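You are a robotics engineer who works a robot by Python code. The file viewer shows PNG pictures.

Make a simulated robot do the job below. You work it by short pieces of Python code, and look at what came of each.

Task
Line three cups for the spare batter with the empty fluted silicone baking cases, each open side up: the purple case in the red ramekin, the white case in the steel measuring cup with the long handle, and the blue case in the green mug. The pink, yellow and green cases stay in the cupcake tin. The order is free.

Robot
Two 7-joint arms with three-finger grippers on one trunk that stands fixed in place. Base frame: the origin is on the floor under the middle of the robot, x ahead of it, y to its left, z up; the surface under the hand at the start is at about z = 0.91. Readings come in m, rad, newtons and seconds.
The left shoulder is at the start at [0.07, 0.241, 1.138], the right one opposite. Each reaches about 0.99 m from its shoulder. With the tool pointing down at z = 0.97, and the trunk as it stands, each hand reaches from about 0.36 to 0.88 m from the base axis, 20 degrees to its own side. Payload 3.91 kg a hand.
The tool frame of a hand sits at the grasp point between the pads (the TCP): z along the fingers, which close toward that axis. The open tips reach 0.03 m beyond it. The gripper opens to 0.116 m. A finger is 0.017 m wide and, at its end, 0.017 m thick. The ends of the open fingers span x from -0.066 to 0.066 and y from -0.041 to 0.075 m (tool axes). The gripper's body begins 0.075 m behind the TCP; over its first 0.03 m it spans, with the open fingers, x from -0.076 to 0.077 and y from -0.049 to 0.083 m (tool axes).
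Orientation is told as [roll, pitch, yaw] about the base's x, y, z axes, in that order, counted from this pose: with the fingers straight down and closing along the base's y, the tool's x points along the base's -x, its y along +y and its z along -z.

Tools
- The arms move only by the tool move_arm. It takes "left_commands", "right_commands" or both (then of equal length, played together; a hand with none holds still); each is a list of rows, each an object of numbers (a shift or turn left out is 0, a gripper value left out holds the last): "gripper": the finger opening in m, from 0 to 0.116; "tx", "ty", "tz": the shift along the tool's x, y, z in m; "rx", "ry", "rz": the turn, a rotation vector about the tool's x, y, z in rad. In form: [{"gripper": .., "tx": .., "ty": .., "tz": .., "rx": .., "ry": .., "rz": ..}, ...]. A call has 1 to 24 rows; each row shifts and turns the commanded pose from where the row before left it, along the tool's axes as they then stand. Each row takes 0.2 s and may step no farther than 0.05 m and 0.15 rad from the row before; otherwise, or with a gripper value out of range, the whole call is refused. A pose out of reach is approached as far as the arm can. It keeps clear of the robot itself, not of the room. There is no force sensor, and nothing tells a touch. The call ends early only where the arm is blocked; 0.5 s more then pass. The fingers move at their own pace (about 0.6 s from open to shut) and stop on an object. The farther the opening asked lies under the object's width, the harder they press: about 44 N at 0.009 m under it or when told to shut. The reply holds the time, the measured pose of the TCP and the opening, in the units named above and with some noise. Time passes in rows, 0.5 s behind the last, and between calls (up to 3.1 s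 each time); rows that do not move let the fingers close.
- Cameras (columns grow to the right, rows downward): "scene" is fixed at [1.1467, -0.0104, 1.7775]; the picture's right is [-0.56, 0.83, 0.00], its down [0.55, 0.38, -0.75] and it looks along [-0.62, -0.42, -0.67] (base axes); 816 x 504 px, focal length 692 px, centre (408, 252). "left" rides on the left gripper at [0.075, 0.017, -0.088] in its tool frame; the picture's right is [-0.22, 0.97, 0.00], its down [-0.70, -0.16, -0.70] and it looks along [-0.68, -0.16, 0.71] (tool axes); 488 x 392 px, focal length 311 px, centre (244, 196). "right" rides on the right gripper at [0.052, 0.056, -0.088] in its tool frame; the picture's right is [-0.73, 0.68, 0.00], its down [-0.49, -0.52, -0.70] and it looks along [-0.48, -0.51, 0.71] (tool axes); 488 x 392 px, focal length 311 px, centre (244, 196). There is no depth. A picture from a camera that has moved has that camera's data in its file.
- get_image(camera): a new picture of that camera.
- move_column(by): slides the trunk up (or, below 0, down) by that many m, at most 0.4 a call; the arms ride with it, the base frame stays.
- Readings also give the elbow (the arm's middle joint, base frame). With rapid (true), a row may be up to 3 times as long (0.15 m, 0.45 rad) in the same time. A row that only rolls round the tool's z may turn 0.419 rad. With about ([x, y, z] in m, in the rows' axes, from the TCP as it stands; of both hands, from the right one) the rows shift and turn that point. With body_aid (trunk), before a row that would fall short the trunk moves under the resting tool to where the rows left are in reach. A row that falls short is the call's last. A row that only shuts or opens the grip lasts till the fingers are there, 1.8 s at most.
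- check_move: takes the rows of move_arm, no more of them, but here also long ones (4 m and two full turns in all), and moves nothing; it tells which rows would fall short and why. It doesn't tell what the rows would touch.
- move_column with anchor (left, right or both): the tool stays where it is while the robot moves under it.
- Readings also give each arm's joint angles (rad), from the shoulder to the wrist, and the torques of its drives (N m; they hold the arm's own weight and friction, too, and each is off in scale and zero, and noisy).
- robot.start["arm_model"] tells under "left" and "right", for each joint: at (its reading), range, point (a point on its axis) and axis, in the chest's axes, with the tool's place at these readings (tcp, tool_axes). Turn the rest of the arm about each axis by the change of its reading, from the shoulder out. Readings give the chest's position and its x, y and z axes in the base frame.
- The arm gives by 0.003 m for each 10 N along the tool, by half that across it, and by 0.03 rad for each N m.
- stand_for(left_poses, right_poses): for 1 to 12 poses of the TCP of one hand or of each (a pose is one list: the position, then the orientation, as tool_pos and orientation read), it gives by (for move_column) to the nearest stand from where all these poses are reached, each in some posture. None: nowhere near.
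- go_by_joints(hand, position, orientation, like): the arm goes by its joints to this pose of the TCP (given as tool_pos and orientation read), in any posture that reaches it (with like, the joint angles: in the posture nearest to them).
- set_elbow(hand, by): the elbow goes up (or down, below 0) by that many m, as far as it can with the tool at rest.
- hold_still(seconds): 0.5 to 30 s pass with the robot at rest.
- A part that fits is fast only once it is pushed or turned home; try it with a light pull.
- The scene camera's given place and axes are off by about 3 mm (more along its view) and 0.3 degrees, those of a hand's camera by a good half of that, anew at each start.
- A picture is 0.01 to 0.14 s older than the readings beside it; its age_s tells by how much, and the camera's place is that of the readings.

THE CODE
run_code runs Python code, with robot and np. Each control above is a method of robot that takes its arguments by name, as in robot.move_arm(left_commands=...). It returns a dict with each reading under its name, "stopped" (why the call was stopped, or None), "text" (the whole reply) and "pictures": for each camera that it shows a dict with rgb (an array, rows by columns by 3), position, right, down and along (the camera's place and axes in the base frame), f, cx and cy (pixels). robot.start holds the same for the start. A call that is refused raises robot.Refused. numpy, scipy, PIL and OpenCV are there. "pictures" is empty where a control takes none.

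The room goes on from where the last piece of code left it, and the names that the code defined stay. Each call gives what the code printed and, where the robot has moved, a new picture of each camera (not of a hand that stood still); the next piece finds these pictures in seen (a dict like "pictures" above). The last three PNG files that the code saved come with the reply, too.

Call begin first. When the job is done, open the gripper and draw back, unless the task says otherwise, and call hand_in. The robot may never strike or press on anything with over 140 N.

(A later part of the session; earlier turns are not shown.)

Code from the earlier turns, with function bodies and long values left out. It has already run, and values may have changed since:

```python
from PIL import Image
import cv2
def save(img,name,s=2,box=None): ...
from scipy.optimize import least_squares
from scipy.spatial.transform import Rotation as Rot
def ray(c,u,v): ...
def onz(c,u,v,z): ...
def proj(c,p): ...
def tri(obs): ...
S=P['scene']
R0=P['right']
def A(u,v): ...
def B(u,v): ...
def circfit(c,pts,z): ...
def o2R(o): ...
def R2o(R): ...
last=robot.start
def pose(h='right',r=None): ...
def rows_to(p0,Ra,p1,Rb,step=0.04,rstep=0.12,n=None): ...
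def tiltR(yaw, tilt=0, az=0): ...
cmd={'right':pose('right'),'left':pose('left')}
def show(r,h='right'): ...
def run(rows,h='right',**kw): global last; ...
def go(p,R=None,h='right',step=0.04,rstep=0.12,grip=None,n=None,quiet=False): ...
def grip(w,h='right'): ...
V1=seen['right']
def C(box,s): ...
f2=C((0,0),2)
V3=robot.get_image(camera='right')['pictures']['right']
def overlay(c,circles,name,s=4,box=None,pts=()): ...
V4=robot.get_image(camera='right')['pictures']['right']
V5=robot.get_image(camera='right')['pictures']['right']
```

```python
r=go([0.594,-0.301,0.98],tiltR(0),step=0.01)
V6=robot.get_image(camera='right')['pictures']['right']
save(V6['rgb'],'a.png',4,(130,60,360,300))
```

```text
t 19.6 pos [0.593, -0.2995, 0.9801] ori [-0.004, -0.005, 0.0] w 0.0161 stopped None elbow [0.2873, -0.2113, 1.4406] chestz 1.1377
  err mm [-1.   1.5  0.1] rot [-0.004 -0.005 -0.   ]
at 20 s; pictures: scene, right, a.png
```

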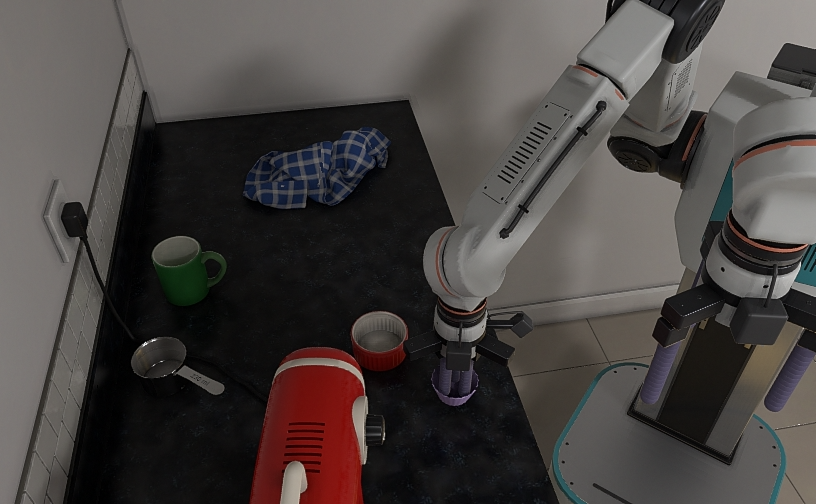

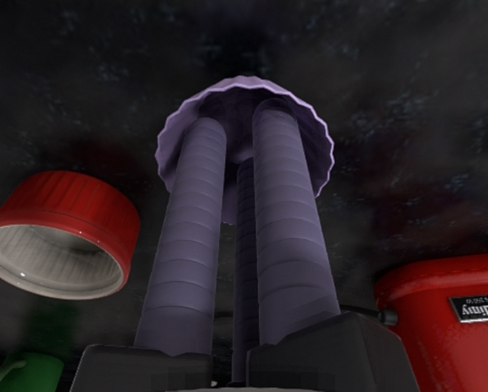

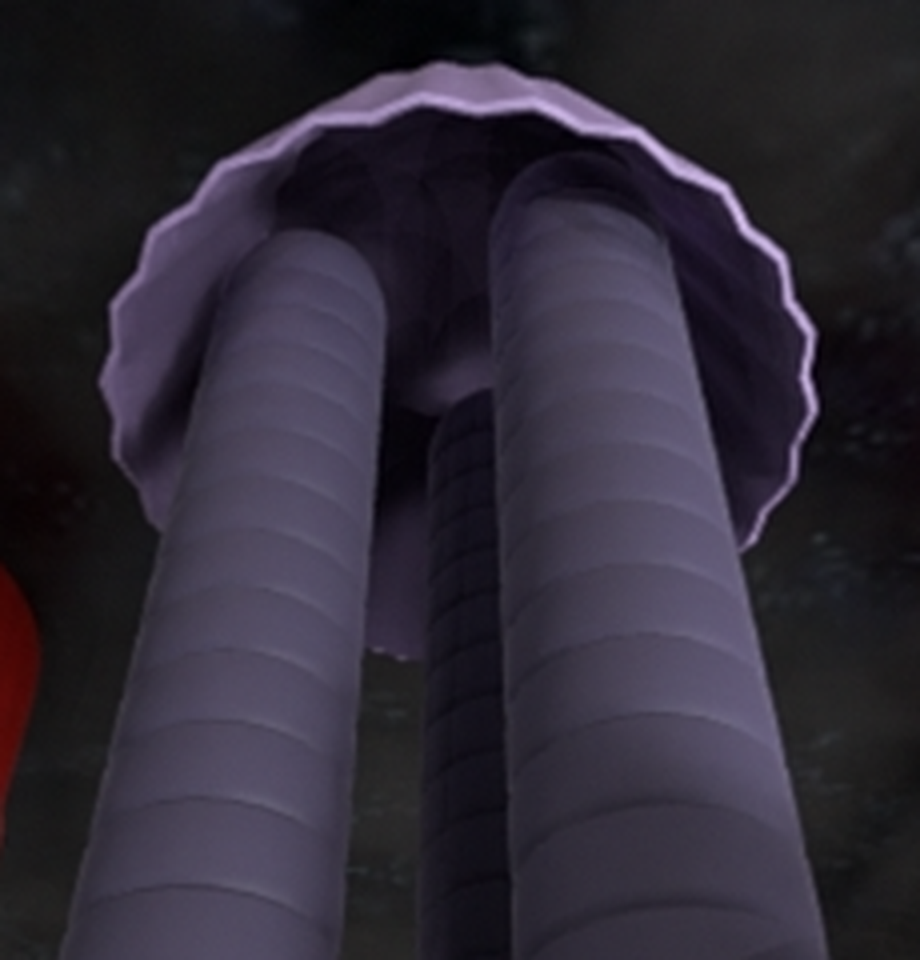

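```python
r=go([0.594,-0.301,1.03],tiltR(0),step=0.02)
r=go([0.570,-0.4535,1.03],tiltR(0),step=0.025)
r=go([0.570,-0.4535,1.01],tiltR(0),step=0.01)
V7=robot.get_image(camera='right')['pictures']['right']
overlay(V7,[(0.570,-0.4535,0.959,0.0448)],'a.png',4,(110,0,380,260))
```

```text
t 20.6 pos [0.5951, -0.3027, 1.0311] ori [0.003, 0.0, 0.002] w 0.0161 stopped None elbow [0.2646, -0.2079, 1.454] chestz 1.1376
  err mm [ 1.1 -1.7  1.1] rot [0.003 0.    0.002]
t 22.5 pos [0.5691, -0.452, 1.0267] ori [0.005, 0.002, 0.002] w 0.0161 stopped None elbow [0.2649, -0.2951, 1.4491] chestz 1.1382
  err mm [-0.9  1.5 -3.3] rot [0.005 0.002 0.002]
t 23.5 pos [0.5697, -0.4554, 1.0114] ori [-0.001, -0.006, -0.009] w 0.0161 stopped None elbow [0.2705, -0.2949, 1.446] chestz 1.1382
  err mm [-0.3 -1.9  1.4] rot [-0.001 -0.006 -0.009]
at 24 s; pictures: scene, right, a.png
```

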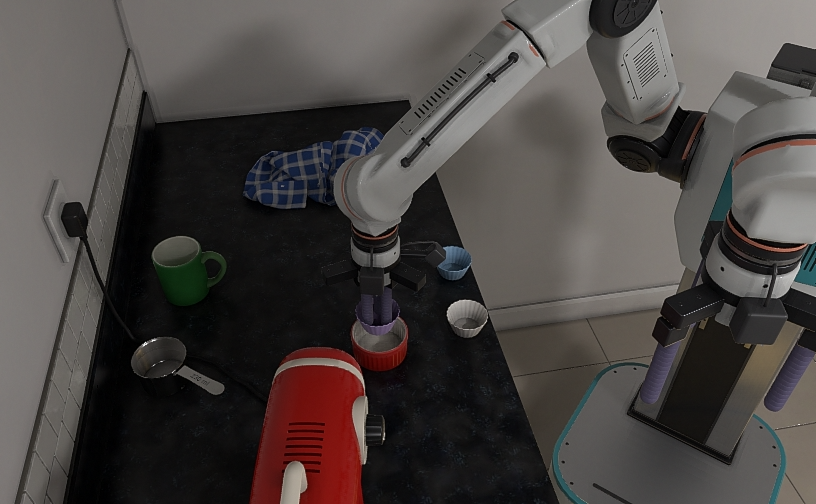

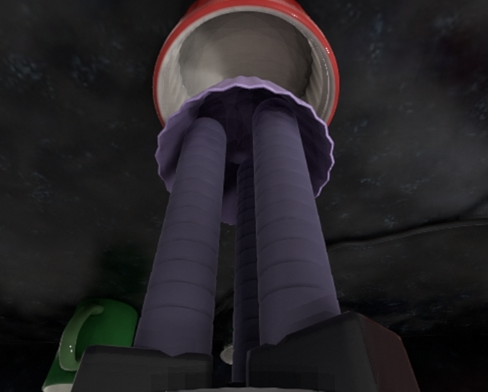

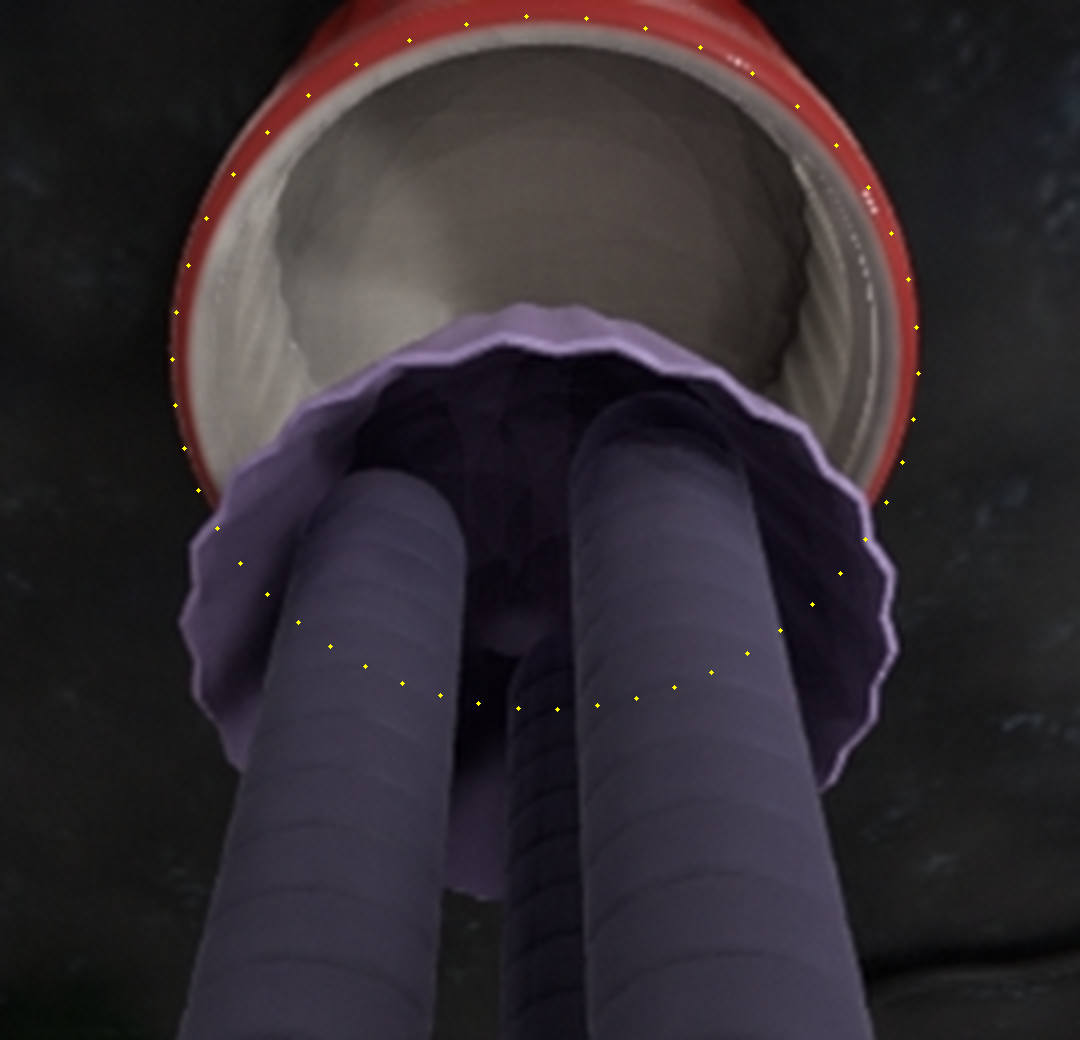

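```python
f=C((110,0),4)
fl=[f(*p) for p in [(275,245),(300,355),(810,225),(795,330),(292,175),(283,305),(775,385)]]
for z in (0.912,0.916,0.92,0.924): print(z,circfit(V7,fl,z)[0])
f=C((0,130),5)
fl=[f(*p) for p in [(187,365),(218,408),(280,460),(340,490),(450,520),(560,520)]]
for z in (0.912,0.916,0.92,0.924):
    q=np.array([onz(V3,u,v,z)[:2] for u,v in fl]);print(z,np.round(np.linalg.norm(q-[0.5697,-0.453],axis=1),4))
cmd['right']=(pose()[0],tiltR(0))
def go(p,R=None,h='right',step=0.04,rstep=0.12,grip=None,n=None,quiet=False,rebase=False,**kw):
    p0,Ra=pose(h) if rebase else cmd[h]
    if R is None: R=cmd[h][1]
    p=np.array(p,float)
    rows=rows_to(p0,Ra,p,R,step,rstep,n)
    if grip is not None: rows[0]['gripper']=grip
    r=run(rows,h,**kw); cmd[h]=(p,R)
    if r['stopped']: cmd[h]=pose(h)
    if not quiet:
        show(r,h); pp,RR=pose(h); print('  err mm',np.round((pp-p)*1000,1),'rot',np.round(Rot.from_matrix(RR@R.T).as_rotvec(),3))
    return r
r=go([0.5697,-0.453,0.98],step=0.01)
r=go([0.5697,-0.453,0.962],step=0.005)
V8=robot.get_image(camera='right')['pictures']['right']
overlay(V8,[(0.570,-0.4535,0.959,0.0448)],'a.png',3,(80,30,410,330))
```

```text
0.912 [ 0.5715 -0.4552  0.0397]
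0.916 [ 0.5704 -0.4539  0.0388]
0.92 [ 0.5692 -0.4527  0.038 ]
0.924 [ 0.5681 -0.4514  0.0371]
0.912 [0.0459 0.048  0.05   0.0502 0.049  0.0461]
0.916 [0.0418 0.0431 0.0444 0.0442 0.0432 0.0414]
0.92 [0.038  0.0384 0.0388 0.0383 0.0375 0.037 ]
0.924 [0.0348 0.034  0.0333 0.0324 0.0318 0.0329]
t 25.1 pos [0.5704, -0.4516, 0.98] ori [-0.001, -0.006, -0.009] w 0.0161 stopped None elbow [0.2856, -0.2985, 1.4373] chestz 1.1382
  err mm [0.7 1.4 0. ] rot [-0.001 -0.006 -0.009]
t 26.4 pos [0.5698, -0.4511, 0.9626] ori [-0.001, -0.004, -0.009] w 0.0161 stopped None elbow [0.2915, -0.3021, 1.4282] chestz 1.1382
  err mm [0.1 1.9 0.6] rot [-0.001 -0.004 -0.009]
at 26 s; pictures: scene, right, a.png
```

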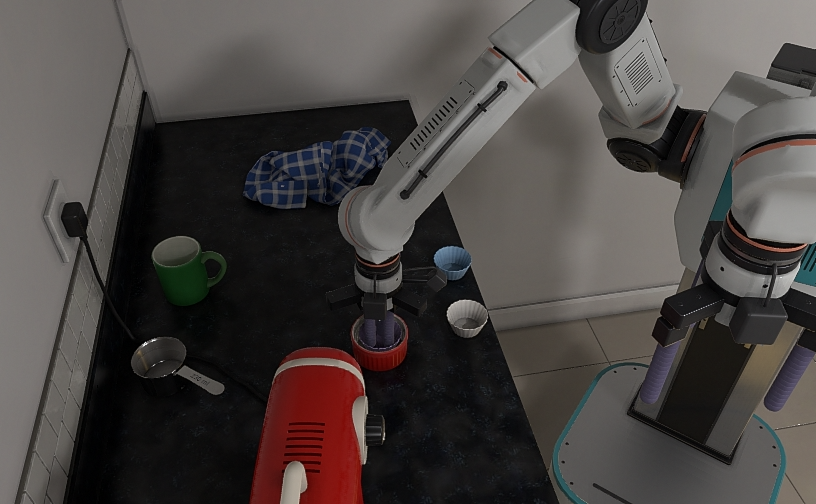

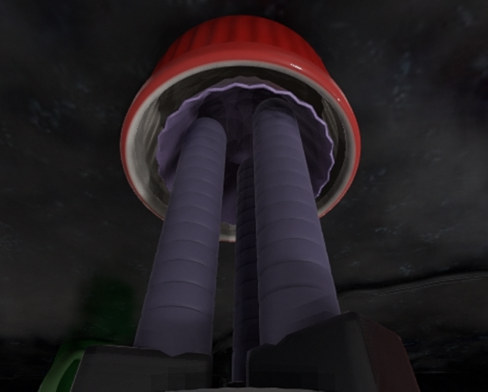

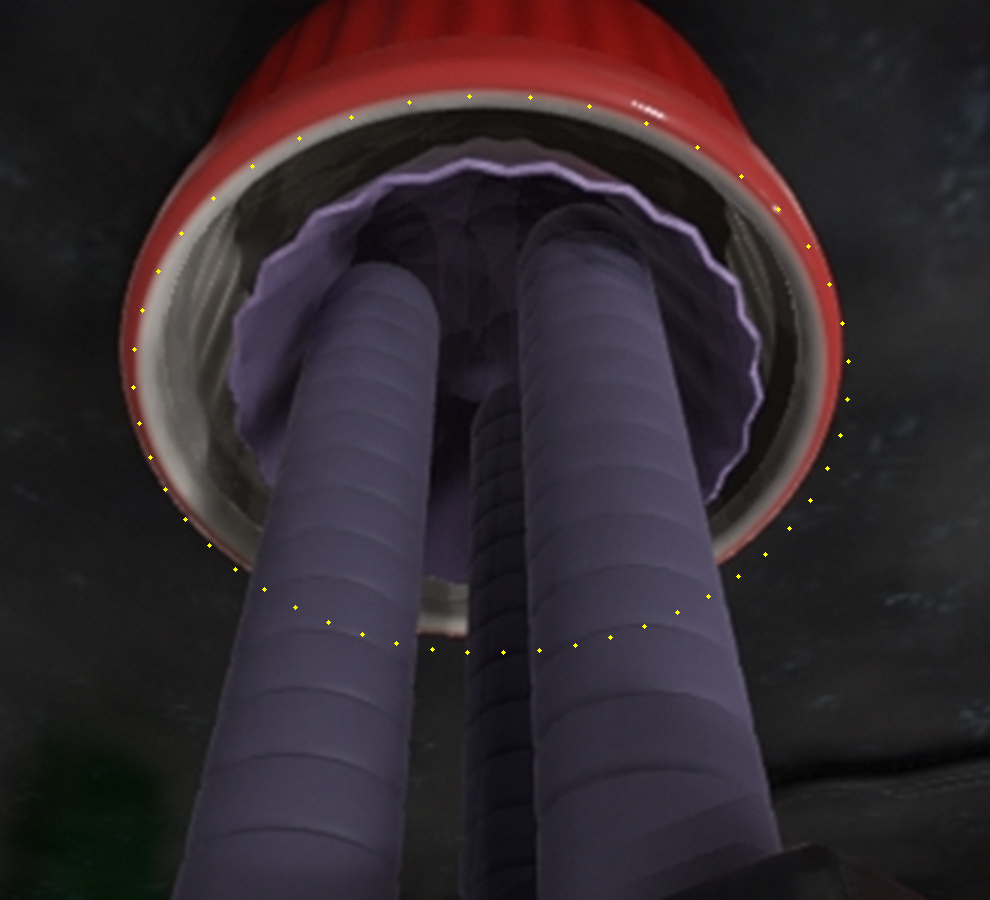

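```python
r=go([0.5697,-0.454,0.958],step=0.004)
r=grip(0.008)
r=go([0.5697,-0.454,1.0],step=0.012)
r=go([0.56,-0.445,1.05],step=0.025)
V9=robot.get_image(camera='right')['pictures']['right']
save(V9['rgb'],'a.png',4,(130,0,360,200))
```

```text
t 27.1 pos [0.5686, -0.4514, 0.9586] ori [-0.001, -0.004, -0.009] w 0.0161 stopped None elbow [0.2917, -0.3032, 1.4289] chestz 1.1382
  err mm [-1.1  2.6  0.6] rot [-0.001 -0.004 -0.009]
t 27.8 pos [0.5683, -0.4515, 0.9588] ori [0.001, -0.004, -0.009] w 0.0089 stopped None elbow [0.2932, -0.3044, 1.4282] chestz 1.1382
t 29.1 pos [0.5695, -0.4532, 1.0004] ori [-0.001, -0.004, -0.009] w 0.0089 stopped None elbow [0.2748, -0.2971, 1.4451] chestz 1.1382
  err mm [-0.2  0.8  0.4] rot [-0.001 -0.004 -0.009]
t 30.1 pos [0.5594, -0.4436, 1.0505] ori [-0.001, -0.004, -0.009] w 0.0089 stopped None elbow [0.2449, -0.2857, 1.4615] chestz 1.1382
  err mm [-0.6  1.4  0.5] rot [-0.001 -0.004 -0.009]
at 30 s; pictures: scene, right, a.png
```

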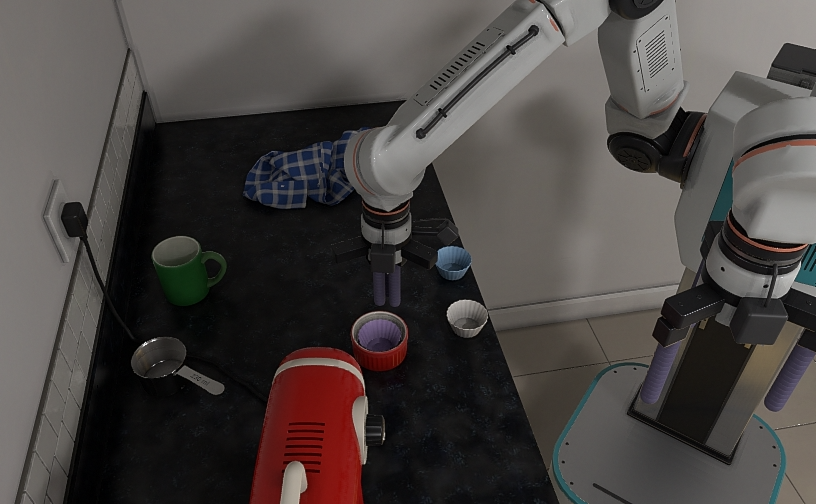

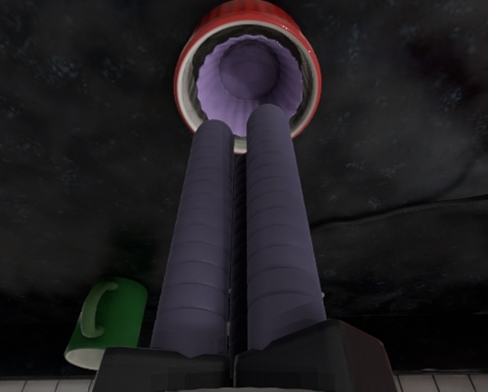

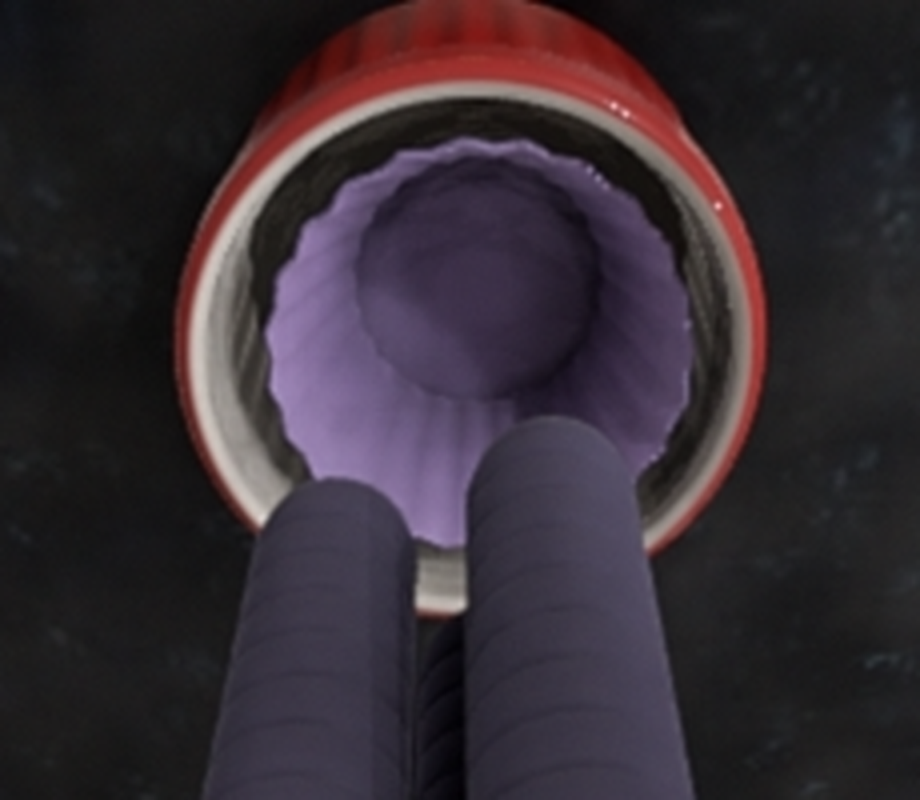

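```python
def col(by,**kw):
    global last
    r=robot.move_column(by=by,**kw); last=r
    for h in('left','right'): cmd[h]=(pose(h)[0],cmd[h][1])
    show(r); return r
def pic(c='right'): return robot.get_image(camera=c)['pictures'][c]
r=col(0.1)
r=go([0.55,-0.70,1.12],tiltR(0),grip=0.116)
M1=pic()
r=go([0.59,-0.735,1.08],tiltR(0))
M2=pic()
r=go([0.68,-0.61,1.08],tiltR(0))
M3=pic()
save(M1['rgb'],'a.png',2);save(M2['rgb'],'b.png',2);save(M3['rgb'],'c.png',2)
```

```text
t 31.8 pos [0.5608, -0.4427, 1.1484] ori [0.0, 0.0, -0.009] w 0.0089 stopped None elbow [0.2483, -0.2827, 1.563] chestz 1.2375
t 33.8 pos [0.5447, -0.7009, 1.1213] ori [0.0, -0.002, -0.009] w 0.1156 stopped None elbow [0.2717, -0.4429, 1.4763] chestz 1.2386
  err mm [-5.3 -0.9  1.3] rot [-0.    -0.002 -0.009]
t 34.7 pos [0.5875, -0.7362, 1.0826] ori [0.002, 0.002, -0.009] w 0.1156 stopped None elbow [0.3081, -0.4695, 1.4106] chestz 1.2369
  err mm [-2.5 -1.2  2.6] rot [ 0.002  0.002 -0.009]
t 36.1 pos [0.6764, -0.6131, 1.0832] ori [0.0, -0.002, -0.009] w 0.1156 stopped None elbow [0.3556, -0.4042, 1.4122] chestz 1.2377
  err mm [-3.6 -3.1  3.2] rot [-0.    -0.002 -0.009]
at 36 s; pictures: scene, right, left, a.png, b.png, c.png
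```

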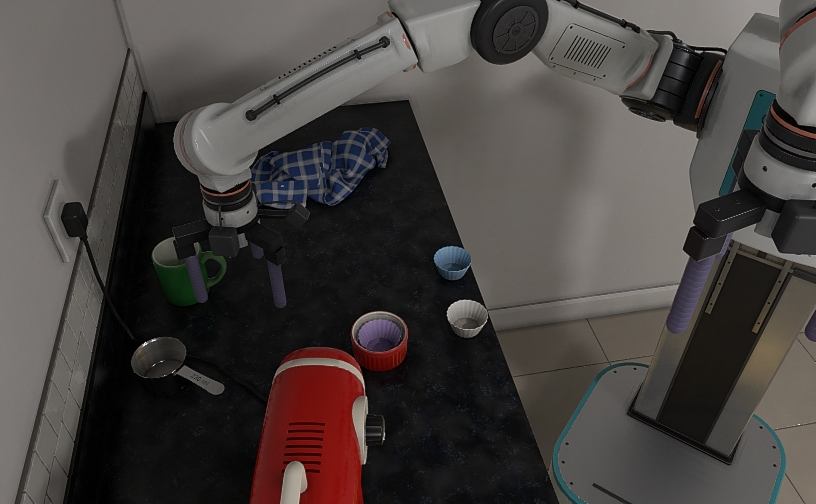

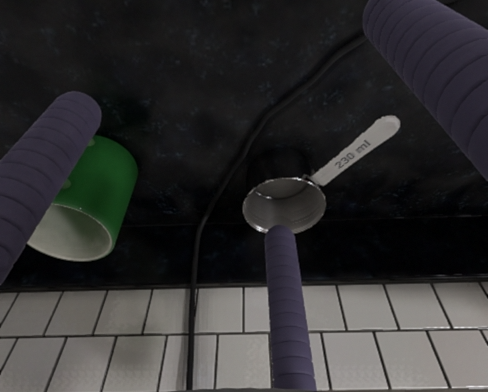

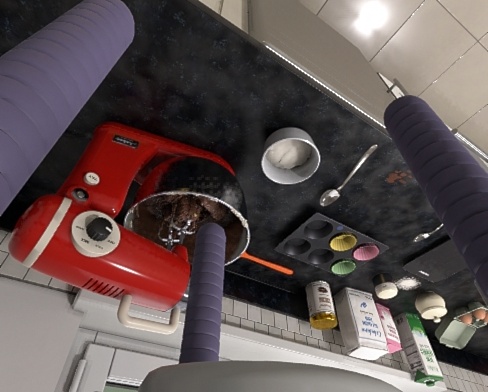

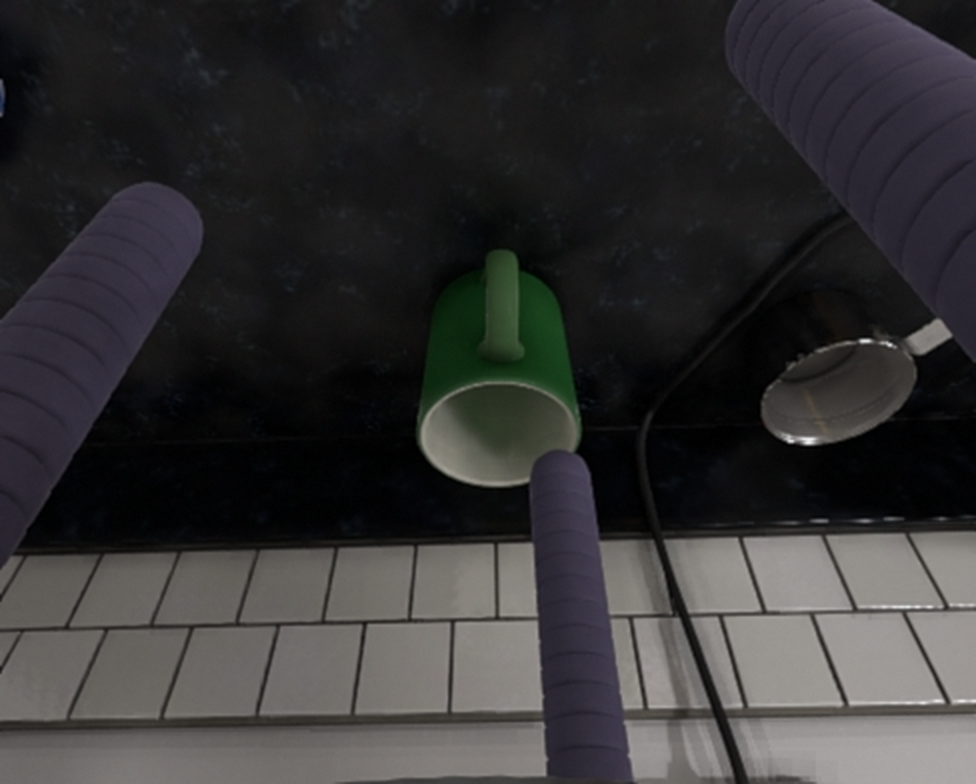

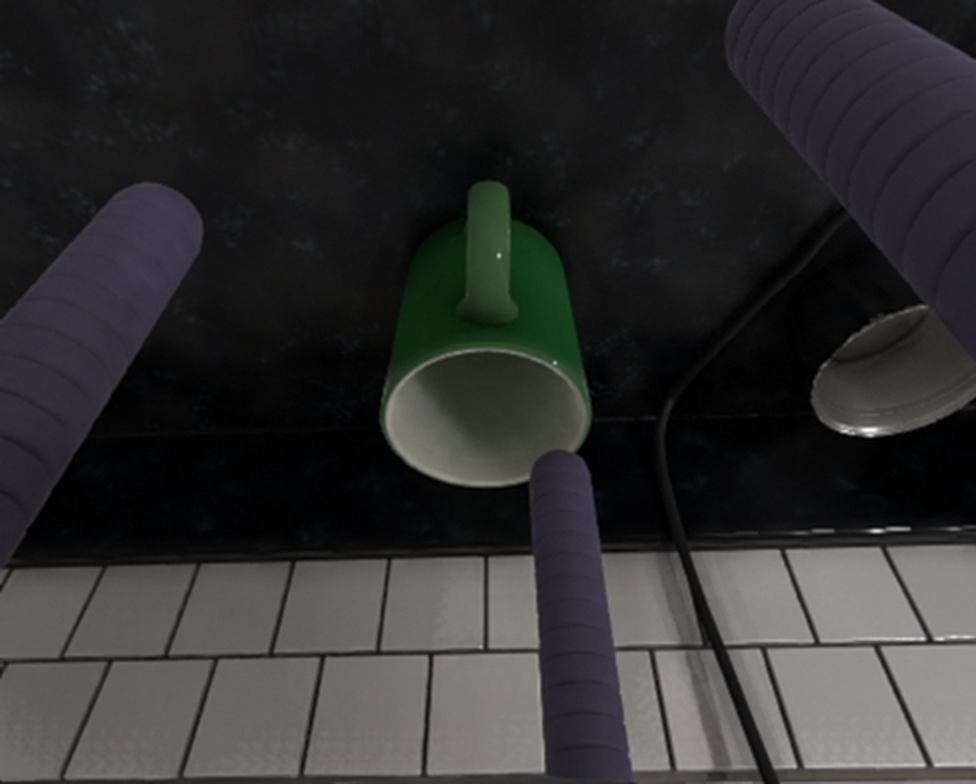

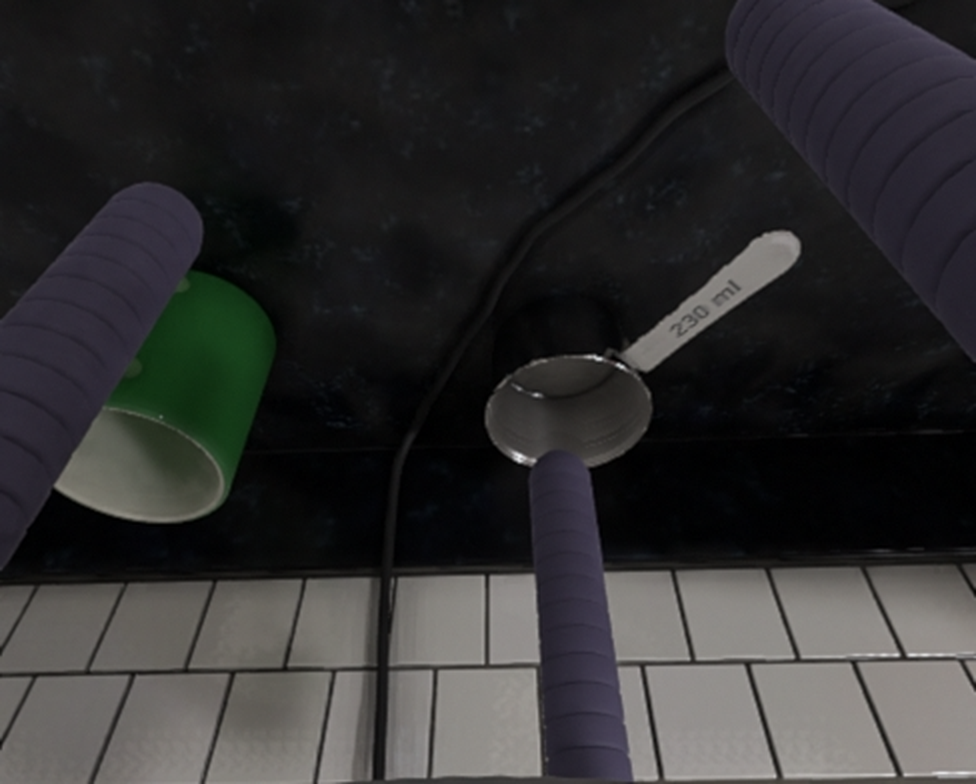

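```python
def mvfit(obs,x0,fix=None):
    # obs: list of (cam, pts); horizontal circle x,y,z,r
    def res(x):
        if fix:
            x=x.copy()
            for k,v in fix.items(): x[k]=v
        out=[]
        for c,pts in obs:
            q=np.array([onz(c,u,v,x[2])[:2] for u,v in pts])
            w=0.25/np.linalg.norm(np.array(c['position'])-[x[0],x[1],x[2]])
            out+=list(w*(np.linalg.norm(q-x[:2],axis=1)-x[3]))
        return np.array(out)
    r=least_squares(res,np.array(x0,float));x=r.x
    if fix:
        for k,v in fix.items(): x[k]=v
    return np.round(x,4),np.round(np.sqrt(np.mean(r.fun**2)),5)
Sc=dict(S);Sc['cx']=S['cx']-3.2;Sc['cy']=S['cy']-2.0
F=lambda L:[f2(*p) for p in L]
mugobs=[(M1,F([(419,437),(445,397),(497,382),(550,394),(578,430),(497,486),(445,472)])),
 (M2,F([(384,418),(420,365),(483,348),(550,364),(588,415),(485,486),(420,468)])),
 (M3,F([(110,407),(170,424),(224,488),(165,522),(100,511),(200,513)])),
 (R0,F([(362,485),(410,459),(461,490),(415,518)]))]
print('mug',mvfit(mugobs,[0.65,-0.81,1.0,0.04]))
print('mug+S',mvfit(mugobs+[(Sc,[B(209,180),B(310,105),B(400,150),B(295,227)])],[0.65,-0.81,1.0,0.04]))
mobs=[(M1,F([(761,412),(800,358),(868,338),(917,372),(870,430),(805,445)])),
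 (M3,F([(485,420),(520,368),(575,354),(630,366),(652,405),(620,456),(520,462)])),
 (M2,F([(811,400),(850,338),(865,436),(930,423)])),
 (R0,F([(590,465),(640,428),(683,452),(630,490)]))]
print('meas',mvfit(mobs,[0.8,-0.7,0.965,0.04]))
print('meas+S',mvfit(mobs+[(Sc,[B(124,610),B(245,507),B(346,570),B(215,672)])],[0.8,-0.7,0.965,0.04]))
print('tip',tri([(M3,*f2(797,236)),(R0,*f2(761,377)),(Sc,*B(495,722))]))
save(M3['rgb'],'a.png',5,(220,100,420,250))
g=lambda im:(255*(np.asarray(im)/255.)**0.45)
save(g(M3['rgb']),'b.png',5,(220,100,420,250))
save(g(S['rgb']),'c.png',5,(110,220,290,410))
p0,Ra=cmd['right']
for nm,p,az in (('mug',[0.651,-0.815,1.0],-45),('meas',[0.802,-0.695,0.97],-32)):
  for t in (0,15,20,25,30,35,40,45):
    r=robot.check_move(right_commands=rows_to(p0,Ra,np.array(p),tiltR(0,t,az),n=1));print(nm,t,r['text'][:230])
```

```text
mug (array([ 0.6507, -0.8087,  1.008 ,  0.0384]), np.float64(0.00088))
mug+S (array([ 0.6507, -0.8088,  1.008 ,  0.0384]), np.float64(0.00084))
meas (array([ 0.8032, -0.6938,  0.9618,  0.041 ]), np.float64(0.00072))
meas+S (array([ 0.8022, -0.6935,  0.9626,  0.0409]), np.float64(0.00072))
tip (array([ 0.79118038, -0.56781066,  0.96492298]), [array([ 1.2, -0. ]), array([-1.1,  0.8]), array([0.9, 0.6])])
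mug 0 right hand would fall short: row 1 (row 1: the arm is stretched; short by 0.094 m and 0.0 rad; no clear posture reaches the last pose from here; it does with the tool turned by [-0.367, -0.367, 0.0] rad about the base axes; with b
mug 15 every row is in reach
mug 20 every row is in reach
mug 25 every row is in reach
mug 30 every row is in reach
mug 35 every row is in reach
mug 40 every row is in reach
mug 45 every row is in reach
meas 0 right hand would fall short: row 1 (row 1: the arm is stretched; short by 0.117 m and 0.0 rad; no clear posture reaches the last pose from here; with body_aid the robot looks for a place from which the rows are in reach)
meas 15 right hand would fall short: row 1 (row 1: the arm is stretched; short by 0.073 m and 0.105 rad; no clear posture reaches the last pose from here; with body_aid the robot looks for a place from which the rows are in reach)
meas 20 right hand would fall short: row 1 (row 1: the arm is stretched; short by 0.044 m and 0.087 rad; no clear posture reaches the last pose from here; it does with the tool turned by [-0.367, -0.367, -0.035] rad about the base axes; w
meas 25 right hand would fall short: row 1 (row 1: the arm is stretched; short by 0.004 m and 0.0 rad; the last pose is in reach with the trunk moved by -0.05 m; with body_aid the robot looks for a place from which the rows are in reach)
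meas 30 every row is in reach
meas 35 every row is in reach
meas 40 every row is in reach
meas 45 every row is in reach
at 36 s; pictures: scene, a.png, b.png, c.png
```

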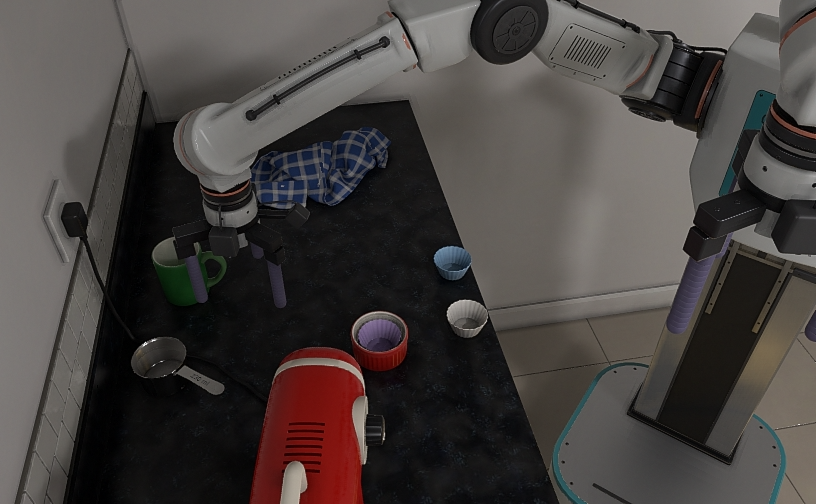

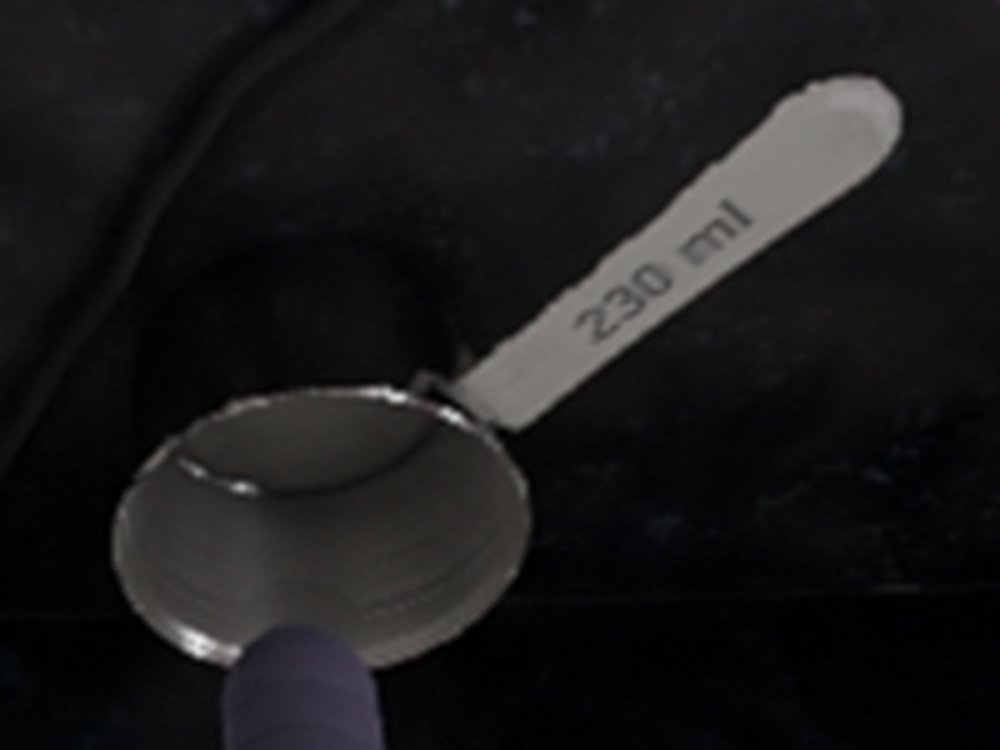

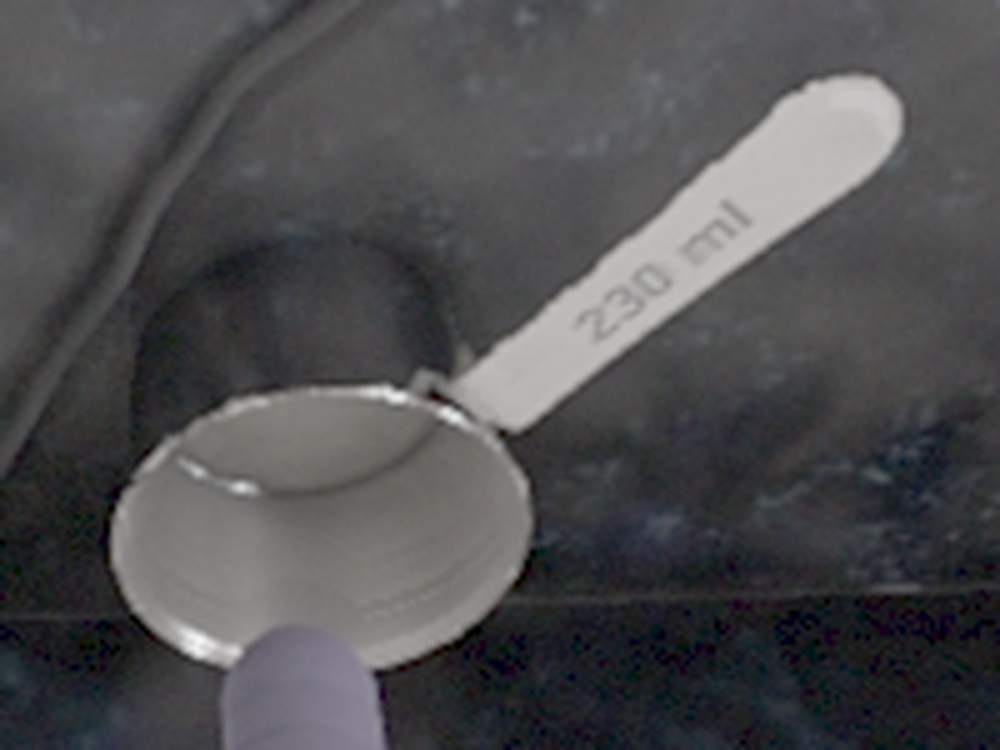

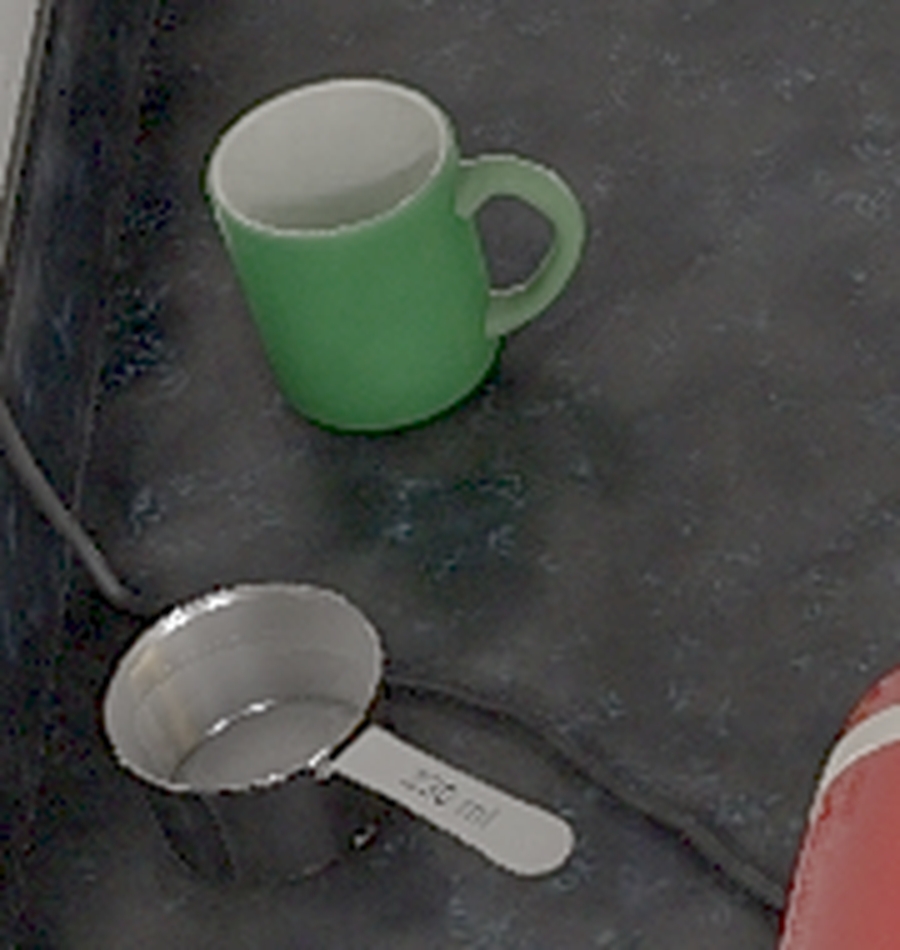

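```python
from scipy.optimize import fsolve
def grasp_geo(th,z1=0.9245):
    t=np.radians(th);rc=lambda z:0.0163+(z-0.9267)*0.32
    def eq(x):
        R,c=x
        return [R*np.cos(t)-c-rc(z1+1.5*R*np.sin(t)),np.hypot(R/2*np.cos(t)+c,0.866*R)-rc(z1)]
    R,c=fsolve(eq,[0.017,0]); zQ=z1+R/2*np.sin(t)
    # TCP relative to case axis (along az), TCP height, opening
    dx=-c-0.0215*np.sin(t); z=zQ+0.0215*np.cos(t)
    # near shaft radius at case rim
    xr=-(R/2*np.cos(t)+c)-(0.944-z1)*np.tan(t)
    return dict(dx=dx,z=z,w=2*(R-0.0085),R=R,c=c,shaft_gap=rc(0.944)+0.0005-np.hypot(xr,0.866*R),xn=-(R/2*np.cos(t)+c))
for th in (0,13,14,18,20,25): print(th,{k:round(float(v),4) for k,v in grasp_geo(th).items()})
MUG=np.array([0.6507,-0.8088]);MEAS=np.array([0.8025,-0.6936])
def u(az): return np.array([np.cos(np.radians(az)),np.sin(np.radians(az))])
p0,Ra=cmd['right']
for th in (11,12,13,14):
    G=grasp_geo(th);R=tiltR(-14.5,th,-44.5);xy=MUG+G['dx']*u(-44.5)
    a=np.array([*xy,G['z']+0.115]);b=np.array([*xy,G['z']+0.012])
    r=robot.check_move(right_commands=rows_to(p0,Ra,a,R,n=1)+rows_to(a,R,b,R,n=2));print(th,r['text'][:200])
for th in (22,23,24,25,26):
    G=grasp_geo(20);R=tiltR(-1.8,th,-31.8);xy=MEAS+(G['dx']-0.001)*u(-31.8)
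    a=np.array([*xy,G['z']+0.07]);b=np.array([*xy,G['z']+0.005])
    r=robot.check_move(right_commands=rows_to(p0,Ra,a,R,n=1)+rows_to(a,R,b,R,n=2));print(th,r['text'][:200])
print('blue',circfit(Sc,[A(415,158),A(490,103),A(567,160),A(492,208)],0.944))
print('white',circfit(Sc,[A(467,380),A(548,318),A(632,382),A(550,439)],0.944))
R=tiltR(-14.5,14,-44.5)
r=robot.check_move(right_commands=rows_to(p0,Ra,np.array([0.34,-0.455,1.05]),R,n=1)+rows_to(np.array([0.34,-0.455,1.05]),R,np.array([0.34,-0.455,0.945]),R,n=1));print(r['text'])
```

```text
0 {'dx': -0.0, 'z': 0.946, 'w': 0.0142, 'R': 0.0156, 'c': 0.0, 'shaft_gap': 0.0067, 'xn': -0.0078}
13 {'dx': -0.0034, 'z': 0.9473, 'w': 0.0157, 'R': 0.0164, 'c': -0.0014, 'shaft_gap': 0.0044, 'xn': -0.0065}
14 {'dx': -0.0036, 'z': 0.9473, 'w': 0.0158, 'R': 0.0164, 'c': -0.0016, 'shaft_gap': 0.0042, 'xn': -0.0064}
18 {'dx': -0.0045, 'z': 0.9475, 'w': 0.0165, 'R': 0.0167, 'c': -0.0022, 'shaft_gap': 0.0035, 'xn': -0.0058}
20 {'dx': -0.0049, 'z': 0.9476, 'w': 0.0168, 'R': 0.0169, 'c': -0.0025, 'shaft_gap': 0.0031, 'xn': -0.0054}
25 {'dx': -0.0056, 'z': 0.9476, 'w': 0.0176, 'R': 0.0173, 'c': -0.0034, 'shaft_gap': 0.0022, 'xn': -0.0044}
11 every row is in reach
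12 every row is in reach
13 every row is in reach
14 every row is in reach
22 right hand would fall short: row 1, 2, 3 (row 1: the arm is stretched; short by 0.009 m and 0.017 rad; no clear posture reaches the last pose from here; it does with the tool turned by [-0.035, -0.506
23 right hand would fall short: row 3 (row 3: the arm is stretched; short by 0.033 m and 0.0 rad; the last pose is in reach with the trunk moved by -0.05 m; with body_aid the robot looks for a place from
24 every row is in reach
25 every row is in reach
26 every row is in reach
blue (array([ 0.345 , -0.456 ,  0.0344]), array([-0.0004,  0.0004, -0.0004,  0.0004]))
white (array([ 0.4472, -0.3655,  0.0338]), array([-0.,  0., -0.,  0.]))
right hand would fall short: row 1, 2 (row 1: joint 1, 4 at its end (1 is at the shoulder); short by 0.009 m and 0.017 rad; the last pose is in reach with the trunk moved by 0.05 m; with body_aid the robot looks for a place from which the rows are in reach)
at 36 s; pictures: scene
```

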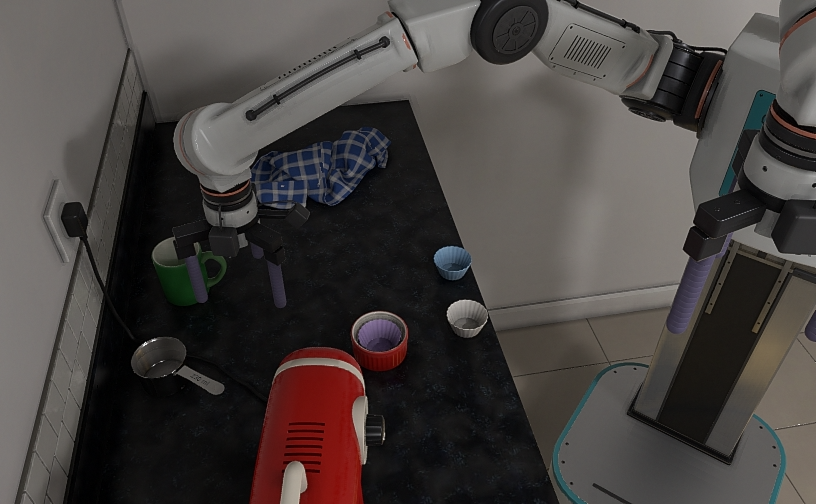

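```python
r=go([0.56,-0.55,1.12],tiltR(0),grip=0.008)
r=col(0.06)
p0,Ra=cmd['right']
for D in (0,-30,-60,-90,30,60,90):
    R=tiltR(-14.5+D,12.5,-44.5+D)
    a=np.array([0.345,-0.456,1.04]);b=np.array([0.345,-0.456,0.945])
    r=robot.check_move(right_commands=rows_to(p0,Ra,a,R,n=3)+rows_to(a,R,b,R,n=2));print(D,r['text'][:200])
print(last['right_joint angles'],last['trunk travel left (down, up)'])
```

```text
t 38.0 pos [0.5582, -0.5512, 1.1214] ori [-0.004, -0.002, -0.009] w 0.0089 stopped None elbow [0.268, -0.3534, 1.5323] chestz 1.2375
  err mm [-1.8 -1.2  1.4] rot [-0.004 -0.002 -0.009]
t 39.3 pos [0.5587, -0.5514, 1.1815] ori [-0.002, 0.0, -0.009] w 0.0089 stopped None elbow [0.2696, -0.3497, 1.589] chestz 1.294
0 every row is in reach
-30 every row is in reach
-60 every row is in reach
-90 every row is in reach
30 every row is in reach
60 every row is in reach
90 every row is in reach
[2.63, 0.258, -0.525, 1.569, 0.384, -1.175, -0.279] [-0.835, 0.005]
at 39 s; pictures: scene, right, left
```

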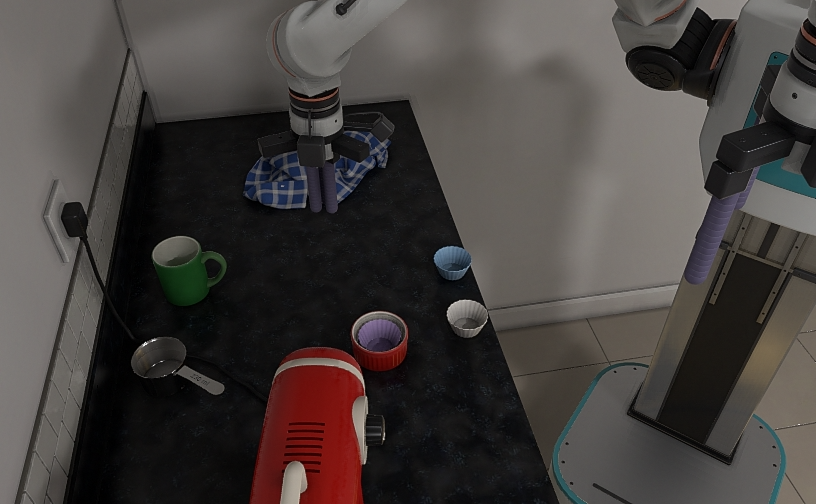

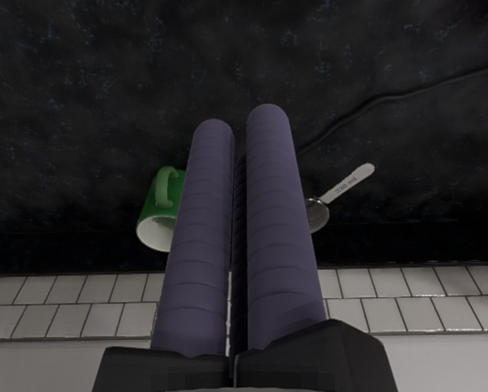

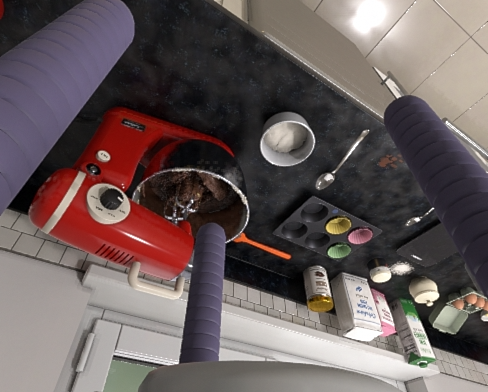

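```python
Rm=tiltR(-14.5,12.5,-44.5)
G=grasp_geo(12.5);print(G)
BL=np.array([0.345,-0.456])
xy=BL+G['dx']*u(-44.5)
r=go([*xy,1.06],Rm)
r=go([*(xy-0.006*u(-44.5)),1.0],Rm,step=0.02)
B1=pic()
overlay(B1,[(*BL,0.944,0.0338),(*BL,0.912,0.022)],'a.png',4,(130,0,360,220))
print(last['right_joint angles'])
```

```text
{'dx': np.float64(-0.0032914326749632987), 'z': np.float64(0.947256056333791), 'w': np.float64(0.01563158991250728), 'R': np.float64(0.01631579495625364), 'c': np.float64(-0.001362019024705913), 'shaft_gap': np.float64(0.004475154681038141), 'xn': np.float64(-0.006602503709683075)}
t 41.2 pos [0.3445, -0.4534, 1.0586] ori [-0.109, -0.189, -0.247] w 0.0089 stopped None elbow [0.1898, -0.3125, 1.6371] chestz 1.2955
  err mm [ 1.8  0.3 -1.4] rot [ 0.001 -0.001 -0.004]
t 42.4 pos [0.3393, -0.4492, 0.9989] ori [-0.113, -0.189, -0.246] w 0.0089 stopped None elbow [0.2413, -0.358, 1.6027] chestz 1.2955
  err mm [ 0.9  0.3 -1.1] rot [-0.003  0.    -0.004]
[2.71, 0.278, -0.576, 2.519, 0.124, 0.124, -0.562]
at 42 s; pictures: scene, right, a.png
```

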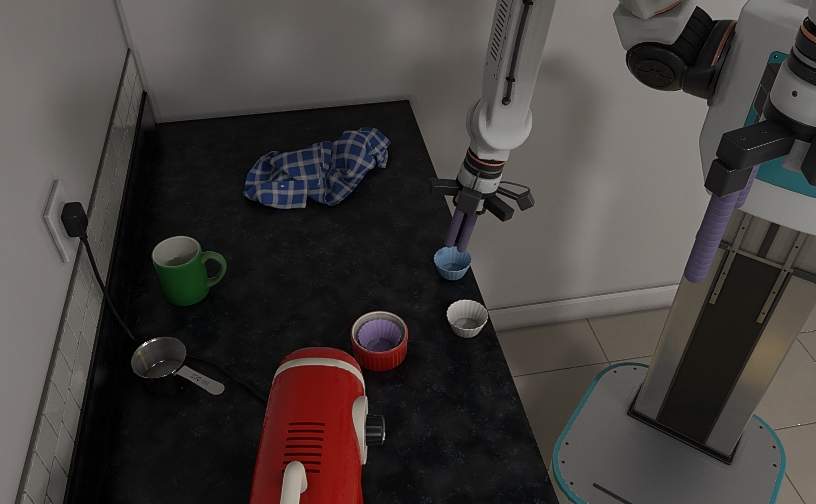

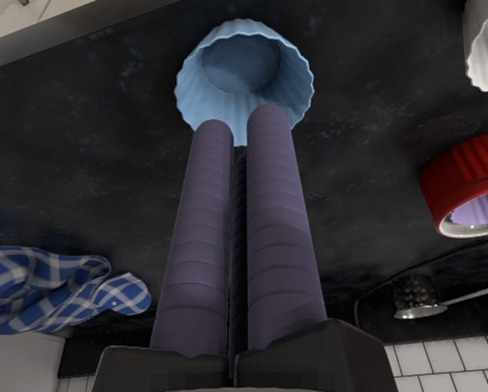

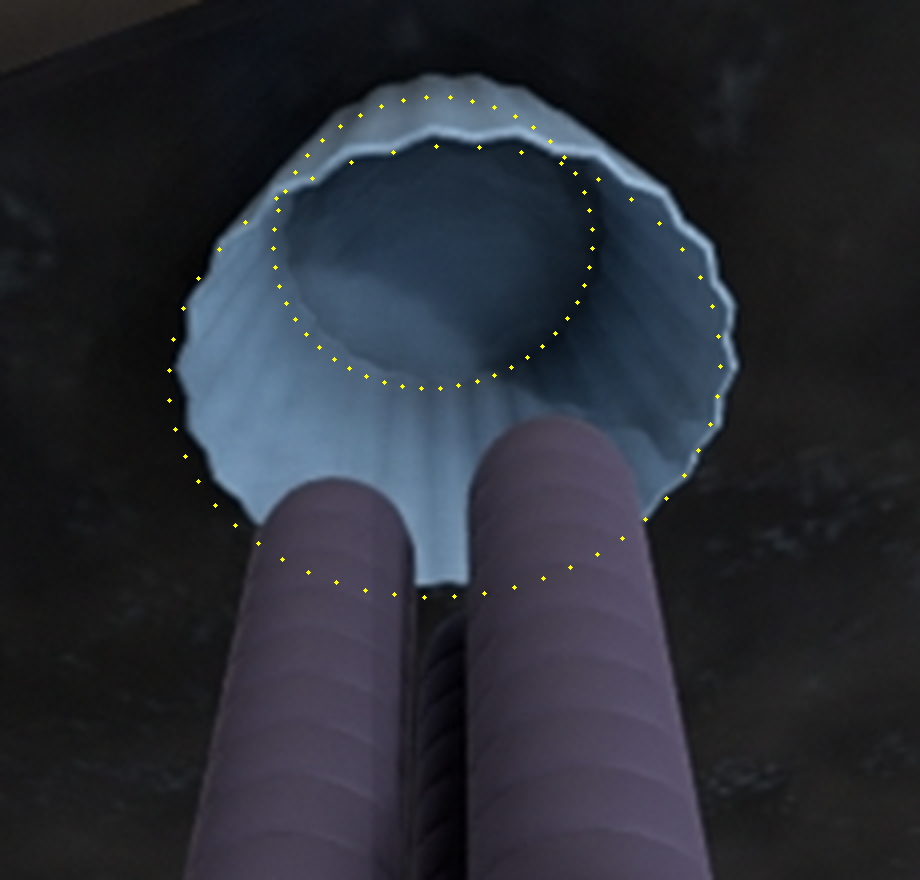

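```python
f=C((130,0),4)
pts=[f(*p) for p in [(176,367),(188,305),(220,243),(362,143),(435,130),(520,134),(600,153),(668,192),(712,245),(736,305),(738,363),(720,425),(685,477),(212,475),(250,520),(440,585)]]
print(mvfit([(B1,pts)],[0.345,-0.456,0.944,0.034],fix={2:0.944}),mvfit([(B1,pts)],[0.345,-0.456,0.944,0.034],fix={3:0.0338}))
BL=mvfit([(B1,pts)],[0.345,-0.456,0.944,0.034],fix={2:0.944})[0][:2]
xy=BL+G['dx']*u(-44.5)
r=go([*(xy-0.003*u(-44.5)),0.968],Rm,step=0.012)
r=go([*xy,G['z']+0.001],Rm,step=0.006)
B2=pic()
overlay(B2,[(*BL,0.944,0.0338)],'a.png',4,(130,30,360,250))
print(last['right_joint angles'])
```

```text
(array([ 0.3455, -0.4534,  0.944 ,  0.0338]), np.float64(0.00042)) (array([ 0.3454, -0.4533,  0.9441,  0.0338]), np.float64(0.00042))
t 44.2 pos [0.3412, -0.4488, 0.9669] ori [-0.113, -0.191, -0.246] w 0.0089 stopped None elbow [0.267, -0.3835, 1.5762] chestz 1.2955
  err mm [ 0.2  0.2 -1.1] rot [-0.003 -0.002 -0.004]
t 45.5 pos [0.3434, -0.4512, 0.947] ori [-0.113, -0.191, -0.246] w 0.0089 stopped None elbow [0.2813, -0.4056, 1.558] chestz 1.297
  err mm [ 0.2 -0.1 -1.3] rot [-0.003 -0.002 -0.004]
[2.548, 0.408, -0.511, 2.45, 0.12, 0.281, -0.649]
at 45 s; pictures: scene, right, a.png
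```

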